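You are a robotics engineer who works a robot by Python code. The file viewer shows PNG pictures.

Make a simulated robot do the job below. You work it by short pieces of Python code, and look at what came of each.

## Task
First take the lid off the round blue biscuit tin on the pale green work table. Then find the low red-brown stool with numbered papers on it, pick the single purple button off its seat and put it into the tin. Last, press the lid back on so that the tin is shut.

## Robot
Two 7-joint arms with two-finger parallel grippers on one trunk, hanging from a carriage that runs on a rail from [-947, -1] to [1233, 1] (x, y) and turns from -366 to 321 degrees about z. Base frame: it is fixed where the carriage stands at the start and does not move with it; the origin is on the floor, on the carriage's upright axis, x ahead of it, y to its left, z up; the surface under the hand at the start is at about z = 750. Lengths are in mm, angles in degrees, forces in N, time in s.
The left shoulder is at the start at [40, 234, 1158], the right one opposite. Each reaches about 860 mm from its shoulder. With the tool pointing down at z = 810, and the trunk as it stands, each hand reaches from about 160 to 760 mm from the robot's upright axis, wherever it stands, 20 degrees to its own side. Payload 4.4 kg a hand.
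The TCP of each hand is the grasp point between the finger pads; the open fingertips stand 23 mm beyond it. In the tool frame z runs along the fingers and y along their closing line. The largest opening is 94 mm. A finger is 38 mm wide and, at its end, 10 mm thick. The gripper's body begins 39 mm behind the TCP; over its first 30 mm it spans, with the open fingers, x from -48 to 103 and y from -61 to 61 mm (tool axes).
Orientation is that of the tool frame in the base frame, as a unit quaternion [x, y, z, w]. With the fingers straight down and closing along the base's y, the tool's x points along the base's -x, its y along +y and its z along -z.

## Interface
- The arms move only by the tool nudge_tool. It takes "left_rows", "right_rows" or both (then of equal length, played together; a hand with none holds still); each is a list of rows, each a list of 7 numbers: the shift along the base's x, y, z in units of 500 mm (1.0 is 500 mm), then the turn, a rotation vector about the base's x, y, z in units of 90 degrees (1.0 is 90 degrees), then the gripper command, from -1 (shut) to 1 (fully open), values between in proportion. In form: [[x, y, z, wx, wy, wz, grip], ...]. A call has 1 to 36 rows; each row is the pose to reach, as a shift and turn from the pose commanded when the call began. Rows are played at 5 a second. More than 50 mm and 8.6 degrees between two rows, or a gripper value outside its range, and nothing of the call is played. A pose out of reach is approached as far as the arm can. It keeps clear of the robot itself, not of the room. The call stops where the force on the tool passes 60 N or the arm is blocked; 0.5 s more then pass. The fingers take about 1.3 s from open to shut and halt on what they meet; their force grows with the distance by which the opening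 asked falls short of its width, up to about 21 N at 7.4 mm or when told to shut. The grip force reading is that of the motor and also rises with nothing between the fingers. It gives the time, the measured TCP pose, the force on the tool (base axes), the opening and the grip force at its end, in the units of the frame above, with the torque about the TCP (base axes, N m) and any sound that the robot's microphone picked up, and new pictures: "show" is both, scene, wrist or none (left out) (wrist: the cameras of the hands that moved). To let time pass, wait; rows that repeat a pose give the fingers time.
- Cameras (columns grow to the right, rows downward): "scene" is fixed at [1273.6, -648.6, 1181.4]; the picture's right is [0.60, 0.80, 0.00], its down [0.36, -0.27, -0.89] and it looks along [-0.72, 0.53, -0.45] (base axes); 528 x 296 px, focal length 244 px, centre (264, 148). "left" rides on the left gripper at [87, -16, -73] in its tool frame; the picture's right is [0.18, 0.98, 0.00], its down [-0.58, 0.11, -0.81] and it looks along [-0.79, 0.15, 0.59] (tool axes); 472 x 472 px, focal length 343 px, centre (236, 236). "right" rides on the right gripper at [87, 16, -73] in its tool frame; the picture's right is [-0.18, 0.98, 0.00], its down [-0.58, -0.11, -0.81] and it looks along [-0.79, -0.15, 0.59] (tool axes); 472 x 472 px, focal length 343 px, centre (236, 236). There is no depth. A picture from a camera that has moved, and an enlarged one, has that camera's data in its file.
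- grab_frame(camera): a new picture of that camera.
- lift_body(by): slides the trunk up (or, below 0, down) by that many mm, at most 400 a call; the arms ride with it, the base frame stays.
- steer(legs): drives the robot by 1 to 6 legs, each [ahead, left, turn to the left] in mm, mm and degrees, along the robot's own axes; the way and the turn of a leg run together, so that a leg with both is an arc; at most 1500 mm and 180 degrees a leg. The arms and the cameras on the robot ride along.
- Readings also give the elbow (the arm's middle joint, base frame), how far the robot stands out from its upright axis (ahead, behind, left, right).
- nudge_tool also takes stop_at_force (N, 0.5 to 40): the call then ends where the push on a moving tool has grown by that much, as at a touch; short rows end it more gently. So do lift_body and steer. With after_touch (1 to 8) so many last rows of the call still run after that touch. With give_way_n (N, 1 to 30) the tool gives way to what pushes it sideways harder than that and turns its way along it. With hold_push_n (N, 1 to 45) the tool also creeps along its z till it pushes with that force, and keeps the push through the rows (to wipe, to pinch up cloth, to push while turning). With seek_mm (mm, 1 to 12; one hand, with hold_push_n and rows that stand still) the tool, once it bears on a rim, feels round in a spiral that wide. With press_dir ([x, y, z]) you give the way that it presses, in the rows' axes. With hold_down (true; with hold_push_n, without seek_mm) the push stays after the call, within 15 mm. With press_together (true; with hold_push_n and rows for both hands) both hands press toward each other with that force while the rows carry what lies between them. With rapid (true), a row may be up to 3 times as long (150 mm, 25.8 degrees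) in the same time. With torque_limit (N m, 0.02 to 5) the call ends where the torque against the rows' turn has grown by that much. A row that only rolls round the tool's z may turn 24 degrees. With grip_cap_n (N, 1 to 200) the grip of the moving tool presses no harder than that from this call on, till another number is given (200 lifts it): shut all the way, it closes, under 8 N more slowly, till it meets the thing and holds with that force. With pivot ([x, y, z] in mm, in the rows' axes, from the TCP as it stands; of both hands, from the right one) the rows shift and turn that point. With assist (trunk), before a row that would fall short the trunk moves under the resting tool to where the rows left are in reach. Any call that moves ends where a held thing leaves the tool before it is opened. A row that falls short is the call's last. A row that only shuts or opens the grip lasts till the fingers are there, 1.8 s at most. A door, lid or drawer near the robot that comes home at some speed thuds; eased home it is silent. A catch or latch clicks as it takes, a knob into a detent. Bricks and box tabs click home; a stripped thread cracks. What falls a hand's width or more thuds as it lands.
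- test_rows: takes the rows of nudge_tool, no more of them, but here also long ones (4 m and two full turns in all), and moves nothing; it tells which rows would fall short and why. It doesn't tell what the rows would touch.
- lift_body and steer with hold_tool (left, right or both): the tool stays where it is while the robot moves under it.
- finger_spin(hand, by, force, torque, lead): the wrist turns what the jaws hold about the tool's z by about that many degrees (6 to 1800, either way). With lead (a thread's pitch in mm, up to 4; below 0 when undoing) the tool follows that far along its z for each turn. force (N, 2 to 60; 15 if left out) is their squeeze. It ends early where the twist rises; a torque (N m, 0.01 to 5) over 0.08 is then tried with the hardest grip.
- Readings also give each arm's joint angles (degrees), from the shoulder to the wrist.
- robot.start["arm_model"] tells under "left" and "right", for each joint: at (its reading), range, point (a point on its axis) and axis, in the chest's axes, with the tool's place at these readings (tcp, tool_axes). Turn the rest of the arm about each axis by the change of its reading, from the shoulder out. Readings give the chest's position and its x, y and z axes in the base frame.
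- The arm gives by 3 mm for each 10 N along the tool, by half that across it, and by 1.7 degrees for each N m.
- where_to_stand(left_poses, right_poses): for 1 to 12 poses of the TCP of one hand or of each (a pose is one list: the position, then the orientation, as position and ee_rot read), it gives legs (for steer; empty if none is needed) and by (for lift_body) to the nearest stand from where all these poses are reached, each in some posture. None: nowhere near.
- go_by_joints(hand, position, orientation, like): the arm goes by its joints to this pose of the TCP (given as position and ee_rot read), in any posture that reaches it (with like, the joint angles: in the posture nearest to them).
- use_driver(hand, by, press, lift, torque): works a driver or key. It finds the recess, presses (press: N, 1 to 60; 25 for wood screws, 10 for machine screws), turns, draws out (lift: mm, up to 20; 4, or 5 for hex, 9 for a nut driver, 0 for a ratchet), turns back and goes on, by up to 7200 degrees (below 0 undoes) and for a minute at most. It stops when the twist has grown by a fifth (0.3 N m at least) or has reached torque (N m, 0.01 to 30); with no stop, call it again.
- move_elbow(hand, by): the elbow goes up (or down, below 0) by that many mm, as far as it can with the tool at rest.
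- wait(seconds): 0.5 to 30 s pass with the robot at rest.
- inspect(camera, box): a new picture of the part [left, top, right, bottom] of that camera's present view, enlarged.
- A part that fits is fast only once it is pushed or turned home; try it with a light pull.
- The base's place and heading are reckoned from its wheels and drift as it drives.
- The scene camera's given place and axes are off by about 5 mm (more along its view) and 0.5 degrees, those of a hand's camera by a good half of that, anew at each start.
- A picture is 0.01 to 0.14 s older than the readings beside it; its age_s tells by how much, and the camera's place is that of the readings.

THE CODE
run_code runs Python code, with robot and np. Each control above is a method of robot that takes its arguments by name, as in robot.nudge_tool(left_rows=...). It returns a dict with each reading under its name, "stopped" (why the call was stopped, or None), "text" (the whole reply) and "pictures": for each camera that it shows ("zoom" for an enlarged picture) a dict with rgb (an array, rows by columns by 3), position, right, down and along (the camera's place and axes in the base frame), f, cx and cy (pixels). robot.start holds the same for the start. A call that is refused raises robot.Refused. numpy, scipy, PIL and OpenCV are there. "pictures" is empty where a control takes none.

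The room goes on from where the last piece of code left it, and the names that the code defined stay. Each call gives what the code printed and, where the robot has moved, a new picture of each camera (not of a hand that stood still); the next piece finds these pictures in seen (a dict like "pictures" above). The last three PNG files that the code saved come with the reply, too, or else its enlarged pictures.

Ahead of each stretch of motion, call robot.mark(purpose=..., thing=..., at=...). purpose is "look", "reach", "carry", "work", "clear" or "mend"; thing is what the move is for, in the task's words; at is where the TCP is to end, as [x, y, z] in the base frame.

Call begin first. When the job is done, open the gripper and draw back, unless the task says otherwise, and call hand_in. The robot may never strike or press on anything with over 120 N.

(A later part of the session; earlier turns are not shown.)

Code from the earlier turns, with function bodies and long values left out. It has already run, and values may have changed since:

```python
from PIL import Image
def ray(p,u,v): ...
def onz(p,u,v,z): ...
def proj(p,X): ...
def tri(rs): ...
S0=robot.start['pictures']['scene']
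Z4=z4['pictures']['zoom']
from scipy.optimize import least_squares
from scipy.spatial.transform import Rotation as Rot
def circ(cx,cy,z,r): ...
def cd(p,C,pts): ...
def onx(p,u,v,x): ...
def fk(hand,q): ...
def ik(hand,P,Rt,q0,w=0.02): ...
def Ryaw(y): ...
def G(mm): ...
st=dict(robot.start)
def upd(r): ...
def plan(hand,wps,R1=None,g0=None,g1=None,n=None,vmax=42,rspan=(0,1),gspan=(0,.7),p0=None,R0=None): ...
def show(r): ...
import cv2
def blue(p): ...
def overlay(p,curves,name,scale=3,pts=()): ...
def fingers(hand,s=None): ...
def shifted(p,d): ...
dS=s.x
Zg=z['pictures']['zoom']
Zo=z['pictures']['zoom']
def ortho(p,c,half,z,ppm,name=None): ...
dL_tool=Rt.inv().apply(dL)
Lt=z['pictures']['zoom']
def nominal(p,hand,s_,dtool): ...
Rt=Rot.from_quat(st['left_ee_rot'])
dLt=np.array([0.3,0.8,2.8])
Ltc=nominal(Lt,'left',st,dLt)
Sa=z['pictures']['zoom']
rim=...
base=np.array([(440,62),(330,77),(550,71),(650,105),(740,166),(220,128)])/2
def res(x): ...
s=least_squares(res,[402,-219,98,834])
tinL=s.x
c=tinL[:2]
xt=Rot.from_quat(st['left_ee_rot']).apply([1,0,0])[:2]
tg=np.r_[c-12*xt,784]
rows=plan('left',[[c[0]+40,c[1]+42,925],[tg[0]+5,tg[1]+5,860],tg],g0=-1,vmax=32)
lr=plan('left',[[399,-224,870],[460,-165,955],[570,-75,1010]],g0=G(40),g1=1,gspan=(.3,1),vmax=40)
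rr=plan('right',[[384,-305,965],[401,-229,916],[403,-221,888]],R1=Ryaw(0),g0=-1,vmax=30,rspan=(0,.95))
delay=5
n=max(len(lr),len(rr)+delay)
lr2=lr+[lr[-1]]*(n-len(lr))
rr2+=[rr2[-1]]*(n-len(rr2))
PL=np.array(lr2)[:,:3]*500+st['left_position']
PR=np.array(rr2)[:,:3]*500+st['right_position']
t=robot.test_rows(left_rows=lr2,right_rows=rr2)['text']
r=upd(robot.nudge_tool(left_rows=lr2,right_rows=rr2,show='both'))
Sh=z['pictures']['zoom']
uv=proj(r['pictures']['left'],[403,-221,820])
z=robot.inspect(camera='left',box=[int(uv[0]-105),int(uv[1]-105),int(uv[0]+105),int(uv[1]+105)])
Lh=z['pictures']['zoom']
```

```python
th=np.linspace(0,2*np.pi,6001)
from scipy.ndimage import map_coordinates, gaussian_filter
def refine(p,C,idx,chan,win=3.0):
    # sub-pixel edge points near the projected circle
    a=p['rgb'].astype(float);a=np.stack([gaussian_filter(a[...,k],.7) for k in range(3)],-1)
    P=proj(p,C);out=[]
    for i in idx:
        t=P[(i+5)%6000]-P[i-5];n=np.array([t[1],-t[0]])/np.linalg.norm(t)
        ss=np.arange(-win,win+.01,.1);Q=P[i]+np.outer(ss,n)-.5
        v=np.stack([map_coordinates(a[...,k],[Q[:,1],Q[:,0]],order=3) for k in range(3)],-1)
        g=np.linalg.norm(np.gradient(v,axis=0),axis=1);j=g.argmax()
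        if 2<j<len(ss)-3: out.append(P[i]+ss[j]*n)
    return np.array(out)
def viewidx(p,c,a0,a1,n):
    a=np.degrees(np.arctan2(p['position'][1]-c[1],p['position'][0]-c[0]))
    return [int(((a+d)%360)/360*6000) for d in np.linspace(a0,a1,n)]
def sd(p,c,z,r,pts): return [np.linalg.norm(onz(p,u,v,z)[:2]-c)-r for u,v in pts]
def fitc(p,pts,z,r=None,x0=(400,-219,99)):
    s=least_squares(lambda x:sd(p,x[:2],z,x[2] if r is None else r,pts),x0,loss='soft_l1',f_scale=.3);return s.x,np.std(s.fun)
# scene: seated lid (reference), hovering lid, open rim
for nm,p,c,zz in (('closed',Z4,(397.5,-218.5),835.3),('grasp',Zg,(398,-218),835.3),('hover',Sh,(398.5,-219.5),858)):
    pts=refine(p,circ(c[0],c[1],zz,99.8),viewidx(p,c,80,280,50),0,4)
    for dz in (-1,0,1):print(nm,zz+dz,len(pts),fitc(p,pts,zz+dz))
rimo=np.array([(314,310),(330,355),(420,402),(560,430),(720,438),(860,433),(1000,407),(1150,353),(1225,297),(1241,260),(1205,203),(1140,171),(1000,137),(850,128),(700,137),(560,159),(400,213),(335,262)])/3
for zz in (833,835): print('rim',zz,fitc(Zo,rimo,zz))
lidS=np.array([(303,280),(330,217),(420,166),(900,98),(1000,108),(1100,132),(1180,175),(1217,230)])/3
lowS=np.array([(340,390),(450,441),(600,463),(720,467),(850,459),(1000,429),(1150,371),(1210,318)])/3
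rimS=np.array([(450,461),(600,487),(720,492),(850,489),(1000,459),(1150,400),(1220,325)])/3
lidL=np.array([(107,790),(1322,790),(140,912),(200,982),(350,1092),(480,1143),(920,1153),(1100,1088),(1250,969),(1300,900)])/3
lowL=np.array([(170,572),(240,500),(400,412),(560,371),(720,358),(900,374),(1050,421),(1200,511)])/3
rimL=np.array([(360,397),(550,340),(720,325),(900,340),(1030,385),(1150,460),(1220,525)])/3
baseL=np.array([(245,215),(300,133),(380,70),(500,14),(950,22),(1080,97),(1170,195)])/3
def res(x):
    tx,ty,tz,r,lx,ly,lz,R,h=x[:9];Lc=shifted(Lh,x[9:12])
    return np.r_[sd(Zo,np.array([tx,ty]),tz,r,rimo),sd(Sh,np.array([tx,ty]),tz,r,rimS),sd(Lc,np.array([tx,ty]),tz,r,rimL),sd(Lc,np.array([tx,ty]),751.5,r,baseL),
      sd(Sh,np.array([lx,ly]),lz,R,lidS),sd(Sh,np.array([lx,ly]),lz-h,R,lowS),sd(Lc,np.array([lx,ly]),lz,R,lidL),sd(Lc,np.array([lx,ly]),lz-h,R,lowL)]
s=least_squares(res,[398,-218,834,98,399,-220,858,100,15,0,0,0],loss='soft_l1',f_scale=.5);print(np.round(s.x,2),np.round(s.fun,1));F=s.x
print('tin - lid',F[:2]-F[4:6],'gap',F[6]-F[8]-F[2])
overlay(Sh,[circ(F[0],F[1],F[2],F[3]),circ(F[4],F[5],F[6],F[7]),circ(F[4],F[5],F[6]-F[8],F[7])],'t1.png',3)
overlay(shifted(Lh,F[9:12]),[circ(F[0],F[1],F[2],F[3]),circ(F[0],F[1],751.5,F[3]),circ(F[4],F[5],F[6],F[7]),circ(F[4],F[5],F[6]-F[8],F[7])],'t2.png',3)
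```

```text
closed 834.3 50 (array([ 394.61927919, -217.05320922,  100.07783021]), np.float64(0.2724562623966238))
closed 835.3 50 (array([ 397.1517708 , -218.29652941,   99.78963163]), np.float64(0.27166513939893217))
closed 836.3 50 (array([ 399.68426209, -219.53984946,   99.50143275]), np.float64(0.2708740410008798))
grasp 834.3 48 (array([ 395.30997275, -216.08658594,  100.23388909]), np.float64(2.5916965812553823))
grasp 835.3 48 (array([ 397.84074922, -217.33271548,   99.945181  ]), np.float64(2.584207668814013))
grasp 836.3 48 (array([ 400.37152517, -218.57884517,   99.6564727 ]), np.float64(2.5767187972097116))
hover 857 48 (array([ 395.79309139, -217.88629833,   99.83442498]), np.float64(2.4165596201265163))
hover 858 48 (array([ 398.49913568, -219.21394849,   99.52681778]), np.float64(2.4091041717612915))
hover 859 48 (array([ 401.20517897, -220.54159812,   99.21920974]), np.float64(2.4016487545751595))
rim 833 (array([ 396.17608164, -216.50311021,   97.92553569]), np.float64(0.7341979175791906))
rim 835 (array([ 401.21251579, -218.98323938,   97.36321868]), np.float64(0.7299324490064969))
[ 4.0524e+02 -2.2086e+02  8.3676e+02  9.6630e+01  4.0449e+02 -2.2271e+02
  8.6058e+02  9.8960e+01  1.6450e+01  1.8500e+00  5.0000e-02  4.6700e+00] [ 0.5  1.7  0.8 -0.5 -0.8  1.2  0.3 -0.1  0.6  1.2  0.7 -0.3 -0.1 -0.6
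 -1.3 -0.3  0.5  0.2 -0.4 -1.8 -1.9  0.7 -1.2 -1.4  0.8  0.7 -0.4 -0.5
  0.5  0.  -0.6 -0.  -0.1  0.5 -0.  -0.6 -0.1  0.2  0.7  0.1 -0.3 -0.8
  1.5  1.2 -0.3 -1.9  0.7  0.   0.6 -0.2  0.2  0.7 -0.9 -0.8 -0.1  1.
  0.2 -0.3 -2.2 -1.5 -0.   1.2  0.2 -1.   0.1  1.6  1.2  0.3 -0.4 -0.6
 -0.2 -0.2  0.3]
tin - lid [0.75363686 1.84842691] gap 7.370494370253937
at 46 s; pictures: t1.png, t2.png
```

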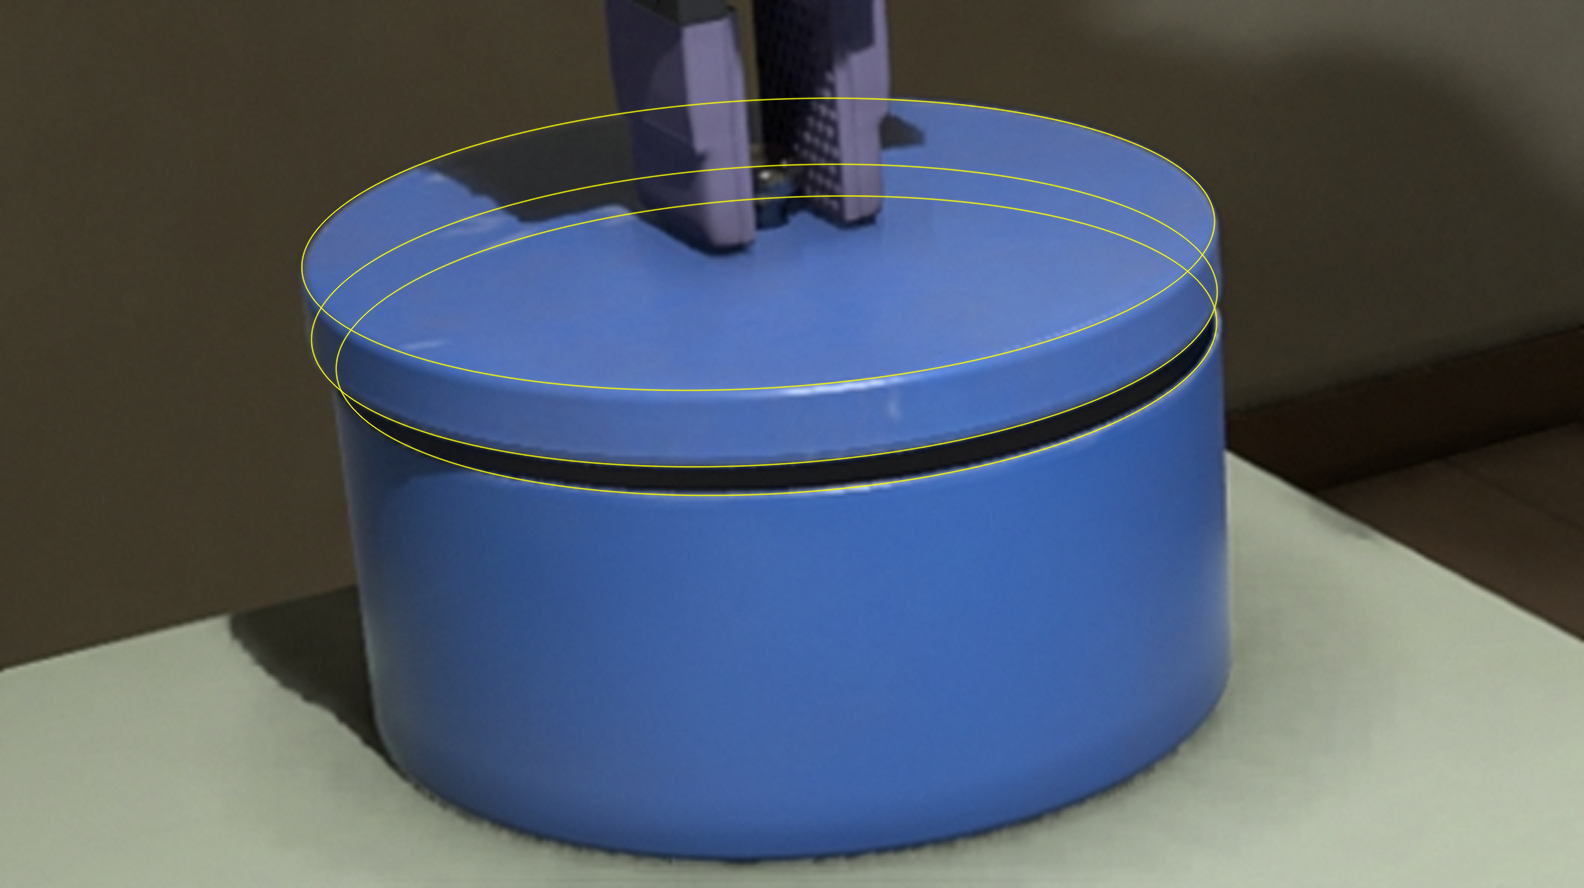

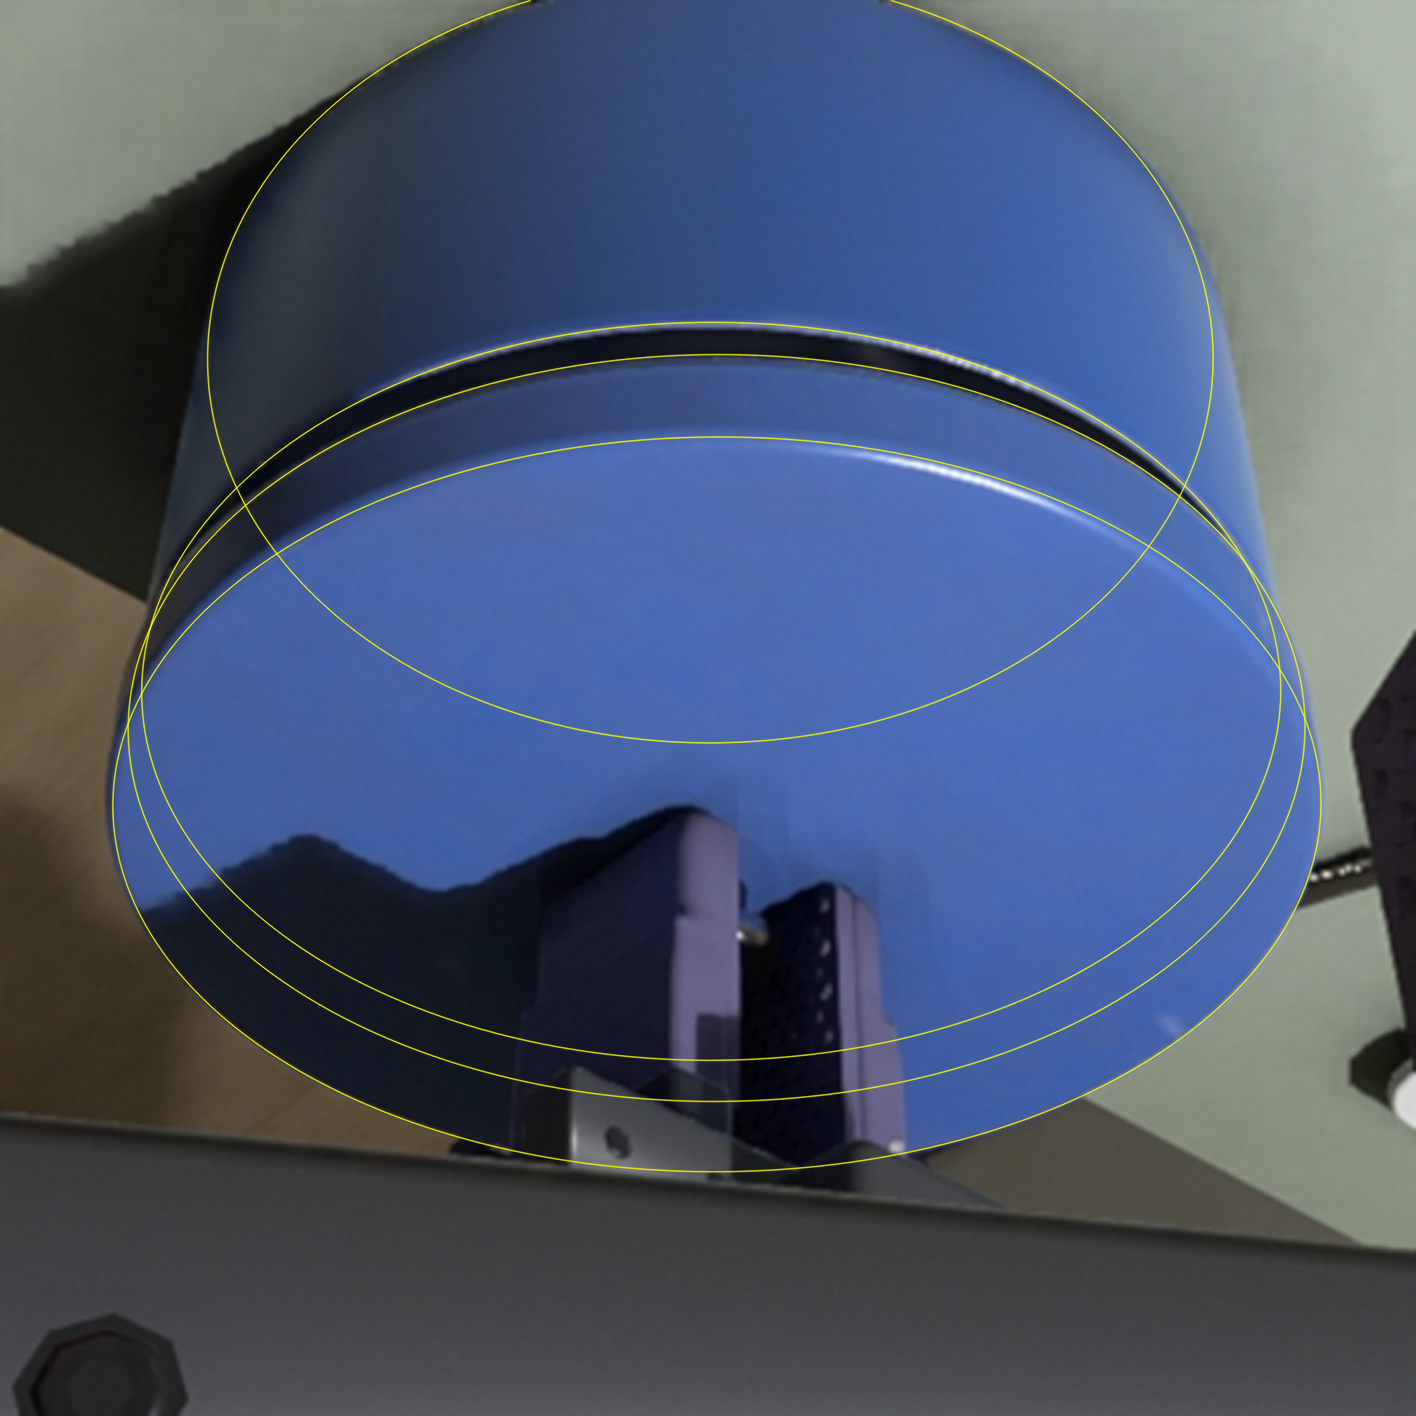

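```python
robot.mark(purpose='work',thing='lid of the blue biscuit tin',at=[404.2,-217.5,862])
dzs=[2,4.5,7,9.5,12,14.5,17,19,21,22.5,24,25.5,27,28.5,30]
rows=[[0.5*min(1,d/4.5)/500,1.9*min(1,d/4.5)/500,-d/500,0,0,0,-1] for d in dzs]
r=upd(robot.nudge_tool(right_rows=rows,show='both',stop_at_force=15));show(r)
z=robot.inspect(camera='scene',box=[190,104,254,150]);Zp=z['pictures']['zoom']
Image.fromarray(Zp['rgb']).resize((1584,888),Image.BICUBIC).save('t1.png')
z=robot.inspect(camera='left',box=[130,90,340,300]);Lp=z['pictures']['zoom']
Image.fromarray(Lp['rgb']).resize((944,944),Image.BICUBIC).save('t2.png')
```

```text
stopped: stopped in row 15 (right hand): the force on the tool changed by as much as was asked; the commanded pose now lies on the row's line, as far along as the tool got
time: 49.7
left_position: [568.5, -73.2, 1009.8]
left_ee_rot: [0.963, 0.269, 0.006, -0.002]
left_ft_force: [0.9, -0.6, 0.1]
left_torque: [0.0, 0.01, 0.0]
left_opening: 91.9
left_grasp_force: 0.0
left_joint angles: [91.5, 47.3, -89.1, 124.7, 91.6, -91.6, -39.0]
left_elbow: [645.1, 245.1, 1165.7]
right_position: [403.1, -217.9, 864.0]
right_ee_rot: [0.0, 1.0, -0.001, -0.002]
right_ft_force: [-0.6, 0.0, -0.7]
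right_torque: [0.0, -0.01, 0.0]
right_opening: 20.2
right_grasp_force: 21.1
right_joint angles: [68.2, 24.0, -90.9, 121.4, -111.9, 92.2, -115.1]
right_elbow: [241.5, -499.0, 1025.1]
right joints allow a turn about the tool's z of: [300.0, -60.0]
trunk travel left (down, up): [-375.0, 395.0]
robot x, y, heading: [116.5, -0.6, -32.1]
stands out: [482.0, 94.0, 555.0, 418.0]
chest position: [118.6, -0.4, 1158.5]
chest axes: [[0.8448, -0.5351, 0.0], [0.5351, 0.8448, -0.0001], [0.0, 0.0001, 1.0]]
stopped in row 15 (right hand): the force on the tool changed by as much as was asked; the commanded pose now lies on the row's line, as far along as the tool got
at 50 s; pictures: scene, right, t1.png, t2.png
```

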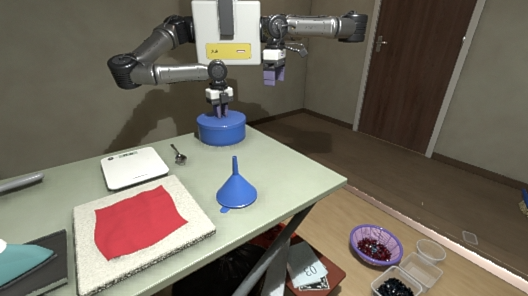

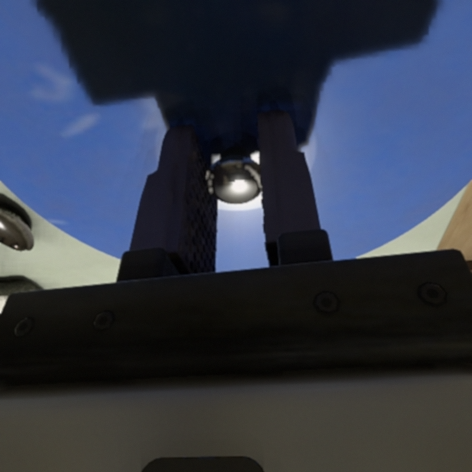

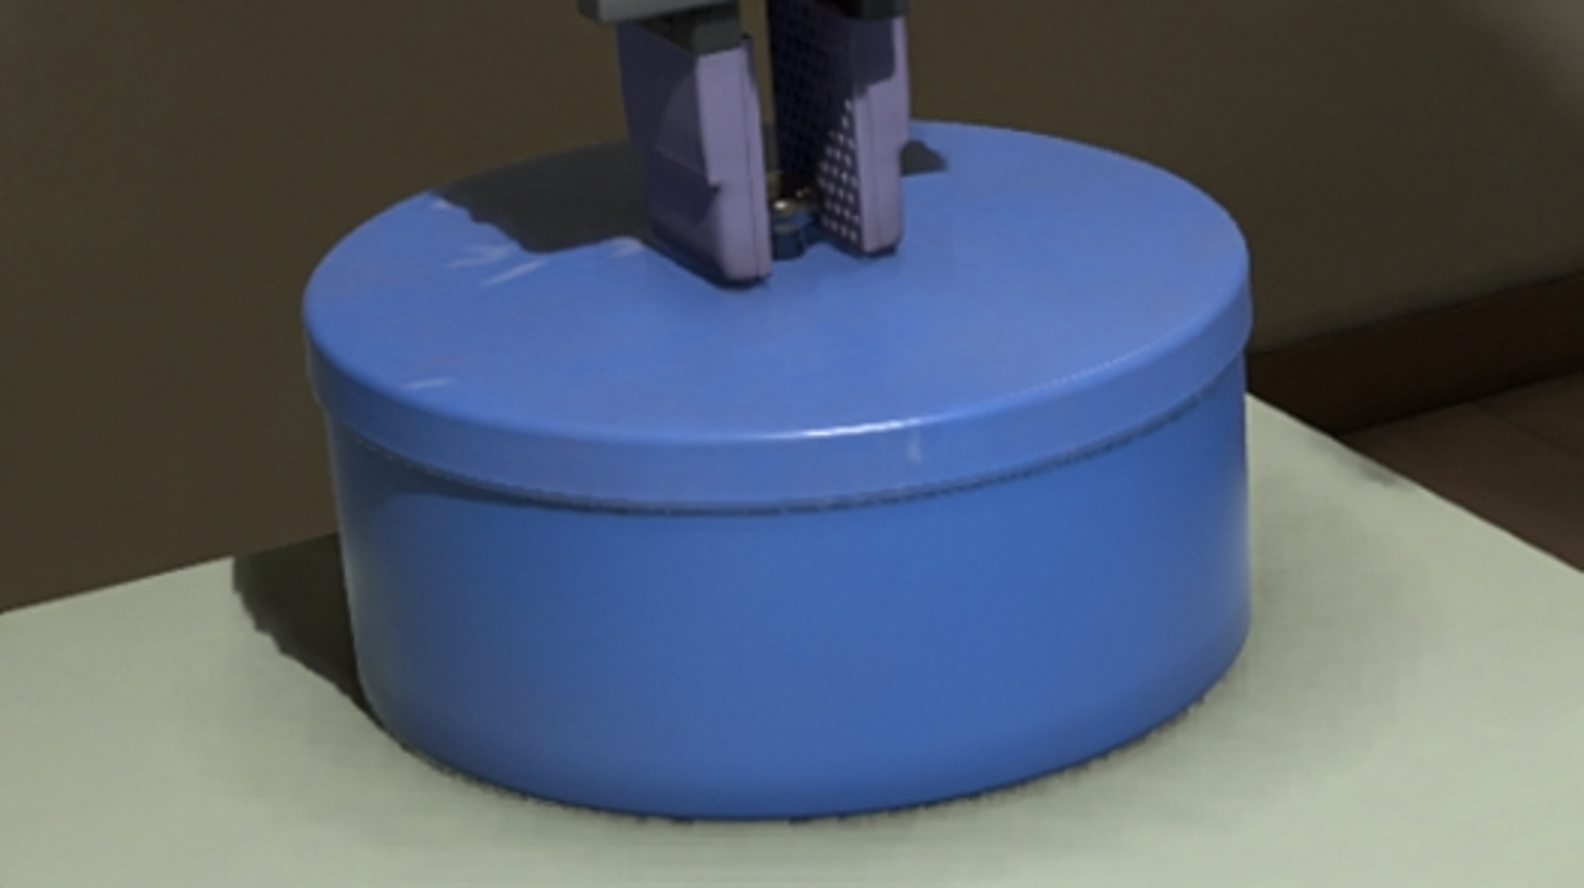

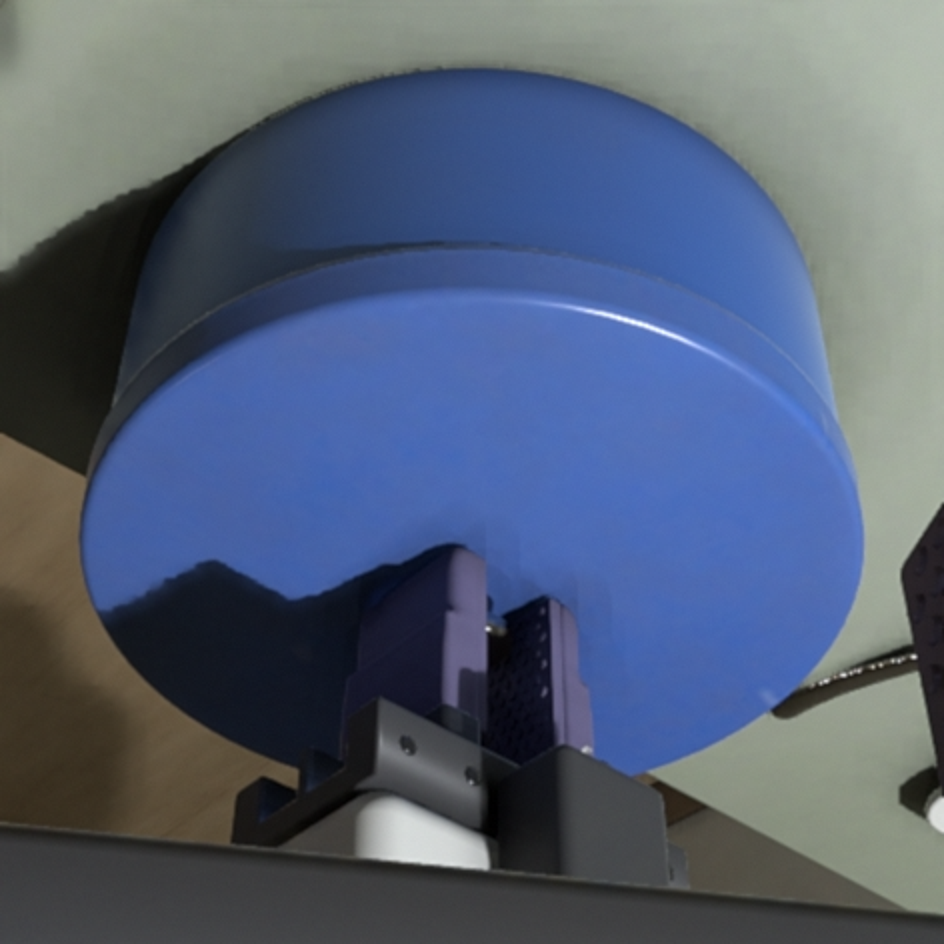

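```python
def patchshift(A,Bp,box):
    a=cv2.cvtColor(A['rgb'],cv2.COLOR_RGB2LAB).astype(np.float32);b=cv2.cvtColor(Bp['rgb'],cv2.COLOR_RGB2LAB).astype(np.float32)
    k=8;a=cv2.resize(a,None,fx=k,fy=k,interpolation=cv2.INTER_CUBIC);b=cv2.resize(b,None,fx=k,fy=k,interpolation=cv2.INTER_CUBIC)
    x0,y0,x1,y1=[int(v*k/3) for v in box];m=5*k
    res=cv2.matchTemplate(b[y0-m:y1+m,x0-m:x1+m],a[y0:y1,x0:x1],cv2.TM_CCOEFF_NORMED);_,v,_,l=cv2.minMaxLoc(res)
    return np.round((np.array(l)-m)/k*0.63,2),round(v,3)
for nm,box in dict(lid_left=(280,230,400,420),lid_right=(1130,150,1270,350),lid_far=(930,100,1250,260),lid_scratch=(430,230,560,300),lid_skirt=(780,410,1000,480),base_left=(340,620,560,820),base_right=(1050,560,1270,790),base_all=(400,700,1200,840),table_edge=(1300,380,1560,600)).items():
    print(nm,patchshift(Z4,Zp,box))
```

```text
lid_left (array([1.26, 0.16]), 0.999)
lid_right (array([1.26, 0.32]), 0.944)
lid_far (array([1.02, 0.08]), 0.928)
lid_scratch (array([1.34, 0.08]), 0.39)
lid_skirt (array([1.5 , 0.08]), 0.988)
base_left (array([ 1.18, -0.47]), 0.996)
base_right (array([ 0.94, -0.32]), 0.997)
base_all (array([ 1.1 , -0.47]), 0.995)
table_edge (array([0., 0.]), 0.991)
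at 50 s; pictures: none, as the robot has not moved
```

```python
robot.mark(purpose='work',thing='lid of the blue biscuit tin',at=[403.1,-217.9,862])
r=upd(robot.nudge_tool(right_rows=[[0,0,0,0,0,0,-1]]*4,show='both',hold_push_n=30));show(r)
z=robot.inspect(camera='scene',box=[190,104,254,150]);Zq=z['pictures']['zoom']
for nm,box in dict(lid_left=(280,230,400,420),lid_right=(1130,150,1270,350),lid_skirt=(780,410,1000,480),base_all=(400,700,1200,840)).items():
    print(nm,patchshift(Z4,Zq,box),patchshift(Zp,Zq,box))
```

```text
stopped: None
time: 50.7
left_position: [567.1, -73.5, 1011.4]
left_ee_rot: [0.963, 0.269, 0.007, -0.001]
left_ft_force: [-0.3, -0.2, 0.0]
left_mean force: [0.2, -0.04, 0.02]
left_torque: [-0.02, -0.03, 0.0]
left_opening: 91.9
left_grasp_force: 0.1
left_joint angles: [91.4, 47.3, -89.2, 124.7, 91.4, -91.5, -39.0]
left_elbow: [645.1, 245.1, 1165.7]
right_position: [403.0, -218.0, 861.2]
right_ee_rot: [0.0, 1.0, 0.0, 0.0]
right_ft_force: [-6.2, -0.9, 26.8]
right_mean force: [-3.53, 0.24, 17.98]
right_torque: [-0.04, 0.14, -0.1]
right_opening: 20.4
right_grasp_force: 20.8
right_joint angles: [68.0, 24.0, -91.1, 121.3, -112.4, 91.8, -115.3]
right_elbow: [236.7, -498.8, 1023.5]
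right joints allow a turn about the tool's z of: [300.0, -60.0]
trunk travel left (down, up): [-375.0, 395.0]
robot x, y, heading: [116.5, -0.5, -32.1]
stands out: [482.0, 94.0, 554.0, 418.0]
chest position: [118.7, -0.8, 1159.0]
chest axes: [[0.8447, -0.5352, 0.0004], [0.5352, 0.8447, -0.0003], [-0.0001, 0.0005, 1.0]]
lid_left (array([1.26, 0.16]), 0.999) (array([0.  , 0.08]), 0.999)
lid_right (array([1.34, 0.39]), 0.944) (array([0.  , 0.08]), 0.999)
lid_skirt (array([1.97, 0.08]), 0.982) (array([0.47, 0.  ]), 0.995)
base_all (array([ 1.02, -0.39]), 0.995) (array([0., 0.]), 0.999)
at 51 s; pictures: scene, 097_zoom.png
```

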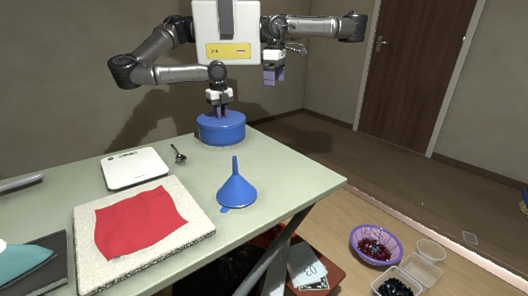

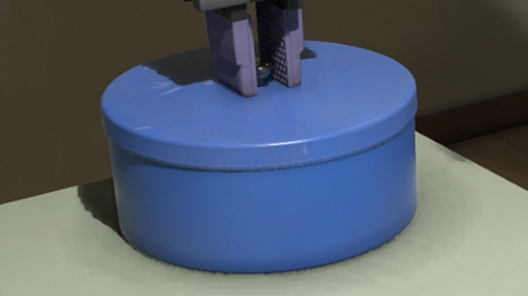

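```python
robot.mark(purpose='clear',thing='lid of the blue biscuit tin',at=[410,-275,1000])
rows=[[0,0,0,0,0,0,G(44)]]+plan('right',[[404,-222,915],[410,-275,1000]],g0=G(44),g1=1,gspan=(.1,.9),vmax=36)
t=robot.test_rows(right_rows=rows)['text'];print(t)
r=upd(robot.nudge_tool(right_rows=rows,show='both'));show(r)
z=robot.inspect(camera='scene',box=[190,104,254,150]);Ze=z['pictures']['zoom']
for nm,box in dict(lid_left=(280,230,400,420),lid_right=(1130,150,1270,350),knob=(700,160,840,270),lid_skirt=(780,410,1000,480),base_all=(400,700,1200,840)).items():
    print(nm,patchshift(Z4,Ze,box))
Image.fromarray(Ze['rgb']).resize((1584,888),Image.BICUBIC).save('t1.png')
Se=robot.grab_frame(camera='scene')['pictures']['scene']
Image.fromarray(np.vstack([S0['rgb'],Se['rgb']])).resize((1320,1480),Image.LANCZOS).save('t2.png')
z=robot.inspect(camera='left',box=[130,90,340,300]);Image.fromarray(z['pictures']['zoom']['rgb']).save('t3.png')
```

```text
every row is in reach
stopped: None
time: 53.5
left_position: [568.6, -74.2, 1010.8]
left_ee_rot: [0.963, 0.27, 0.006, -0.002]
left_ft_force: [-0.9, 0.4, -0.1]
left_torque: [0.03, -0.04, 0.01]
left_opening: 91.9
left_grasp_force: 0.0
left_joint angles: [91.5, 47.3, -89.1, 124.7, 91.5, -91.6, -39.0]
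left_elbow: [645.1, 245.1, 1165.7]
right_position: [409.5, -276.0, 988.2]
right_ee_rot: [0.001, 1.0, 0.001, 0.002]
right_ft_force: [0.7, 0.2, 0.4]
right_torque: [0.0, 0.0, -0.02]
right_opening: 93.7
right_grasp_force: 0.0
right_joint angles: [79.8, 31.0, -79.9, 124.0, -94.8, 98.7, -120.4]
right_elbow: [218.5, -536.6, 1104.1]
right joints allow a turn about the tool's z of: [290.0, -50.0]
trunk travel left (down, up): [-375.0, 395.0]
robot x, y, heading: [116.5, -0.6, -32.1]
stands out: [482.0, 94.0, 555.0, 469.0]
chest position: [118.7, -0.3, 1158.7]
chest axes: [[0.8448, -0.5351, 0.0], [0.5351, 0.8448, 0.0001], [0.0, -0.0001, 1.0]]
heard: snap
lid_left (array([1.18, 0.  ]), 0.999)
lid_right (array([1.18, 0.24]), 0.943)
knob (array([1.02, 0.08]), 0.983)
lid_skirt (array([0.87, 0.  ]), 0.997)
base_all (array([ 1.02, -0.63]), 0.997)
at 54 s; pictures: scene, right, t1.png, t2.png, t3.png
```

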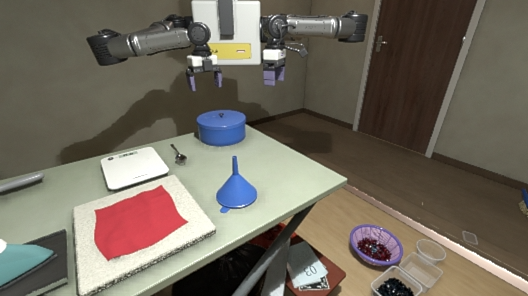

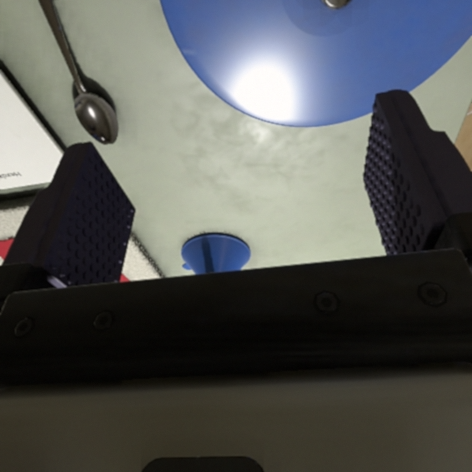

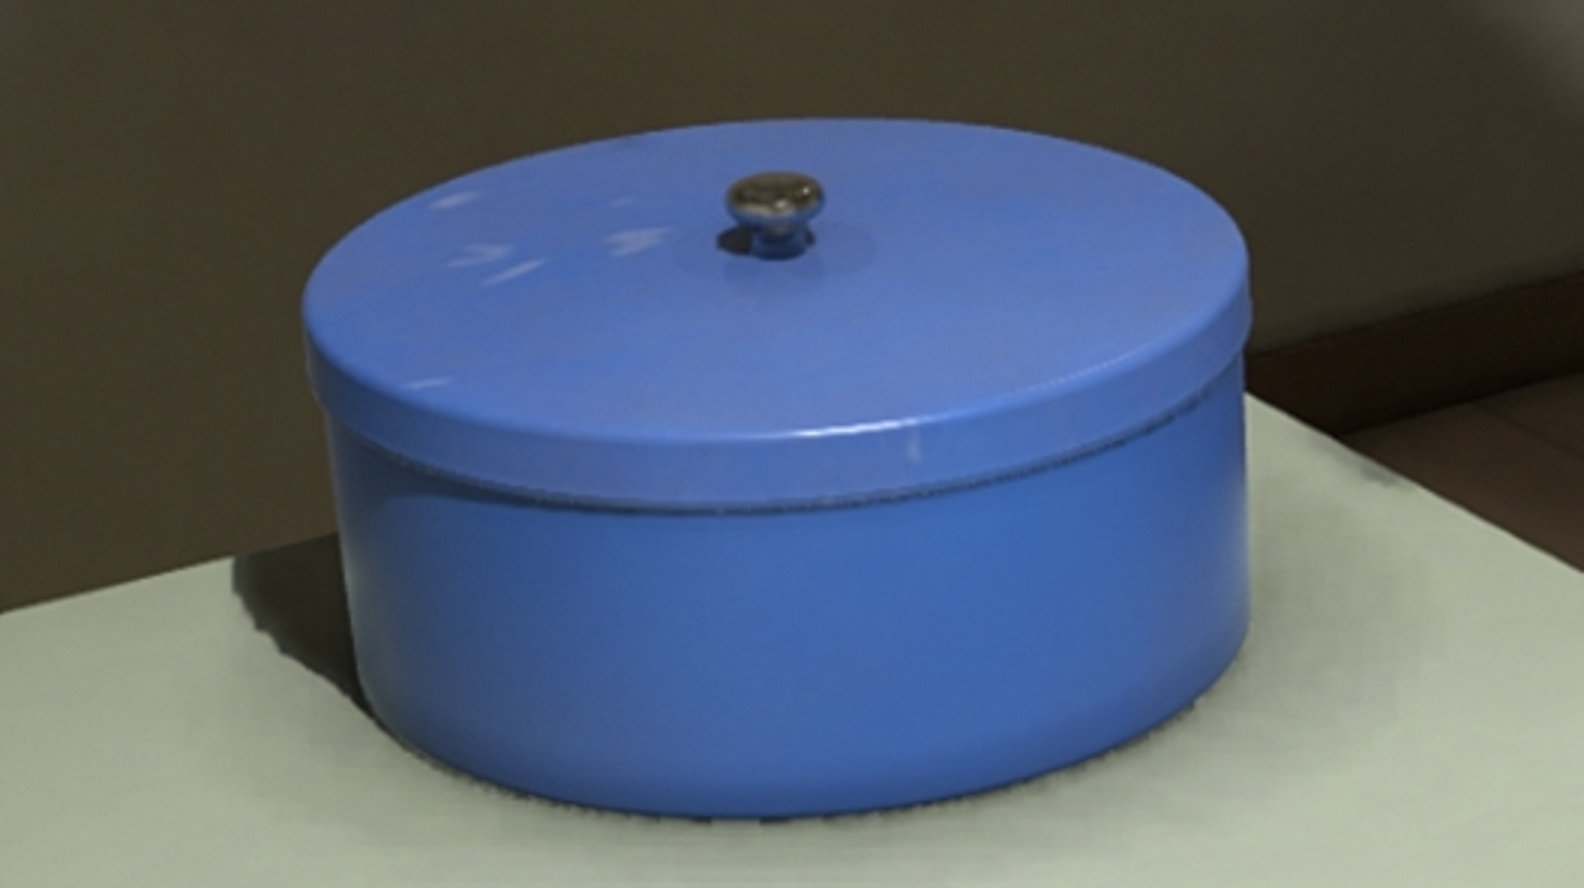

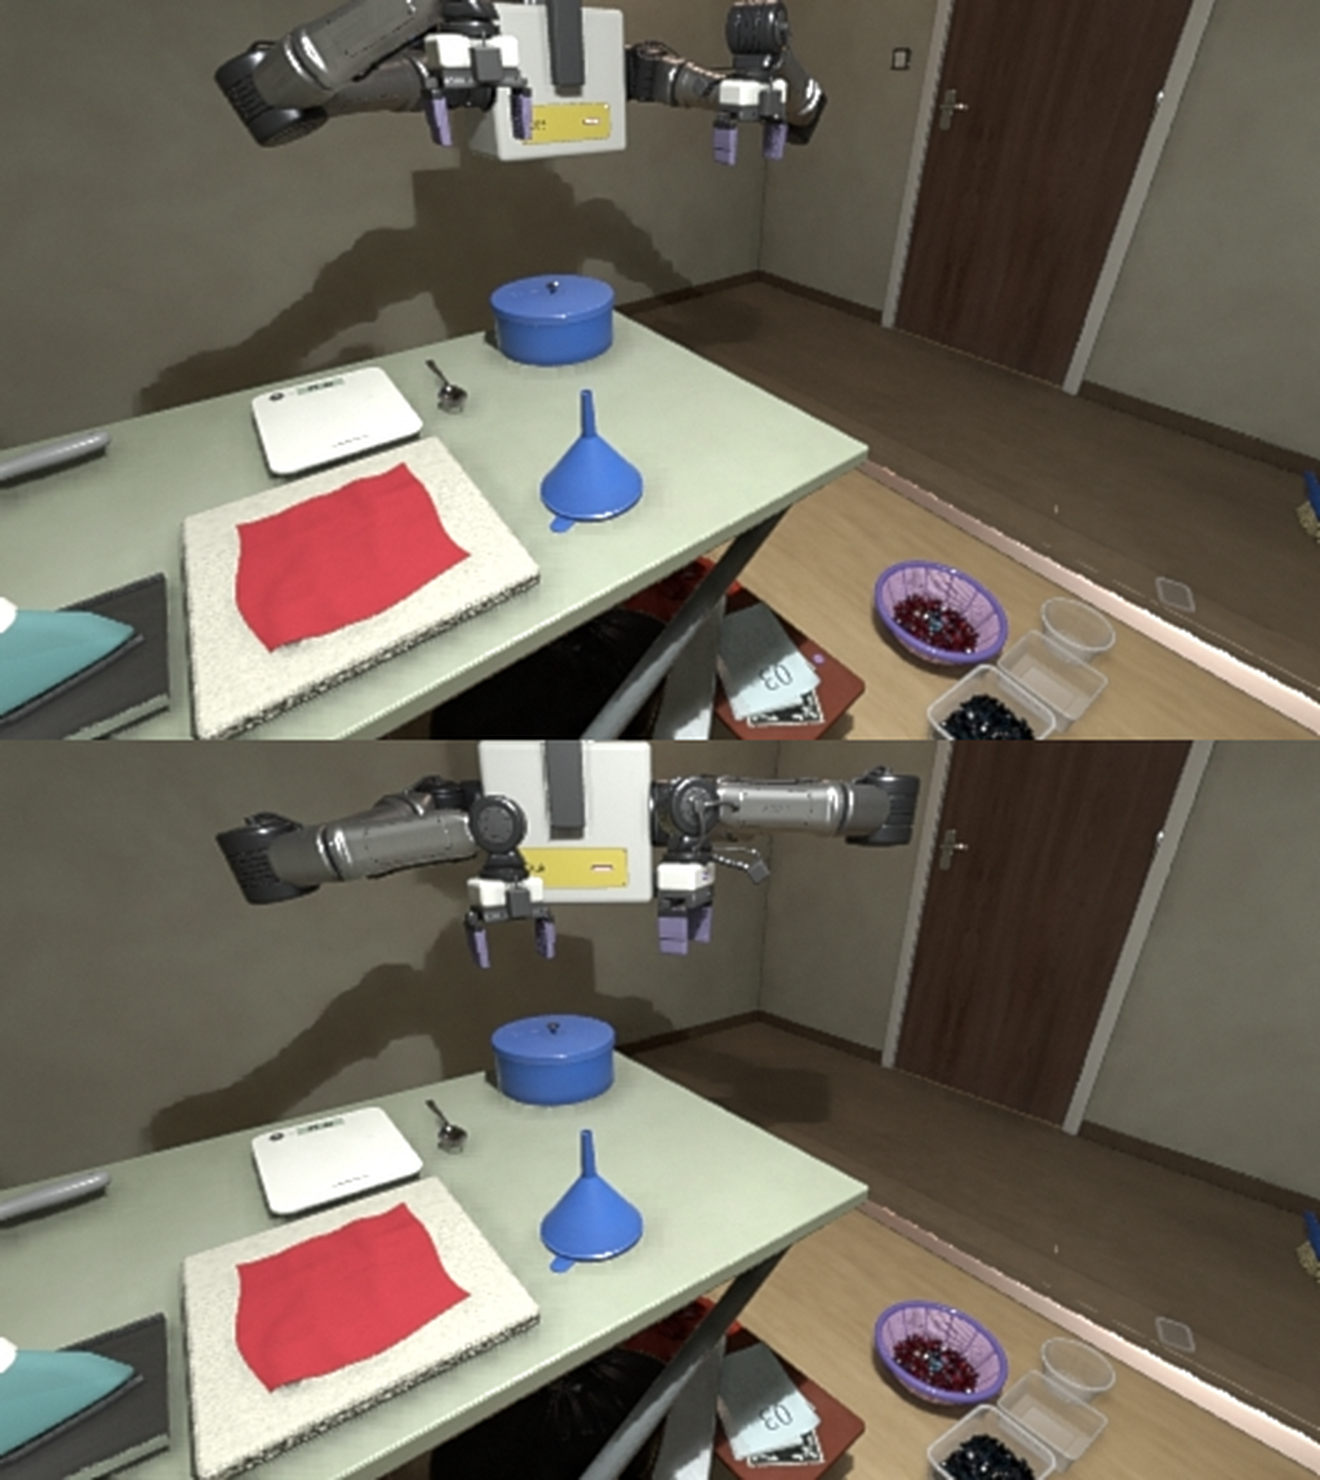

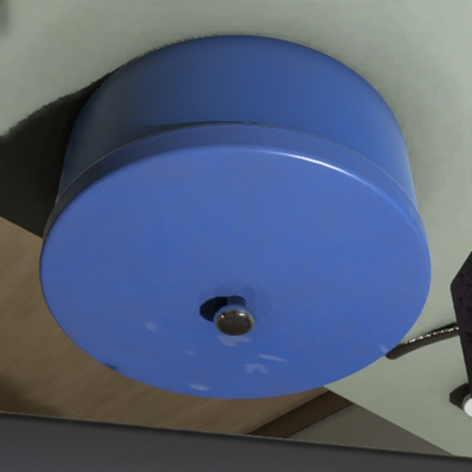

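Request:
hand_in()

```text
Handed in.
```

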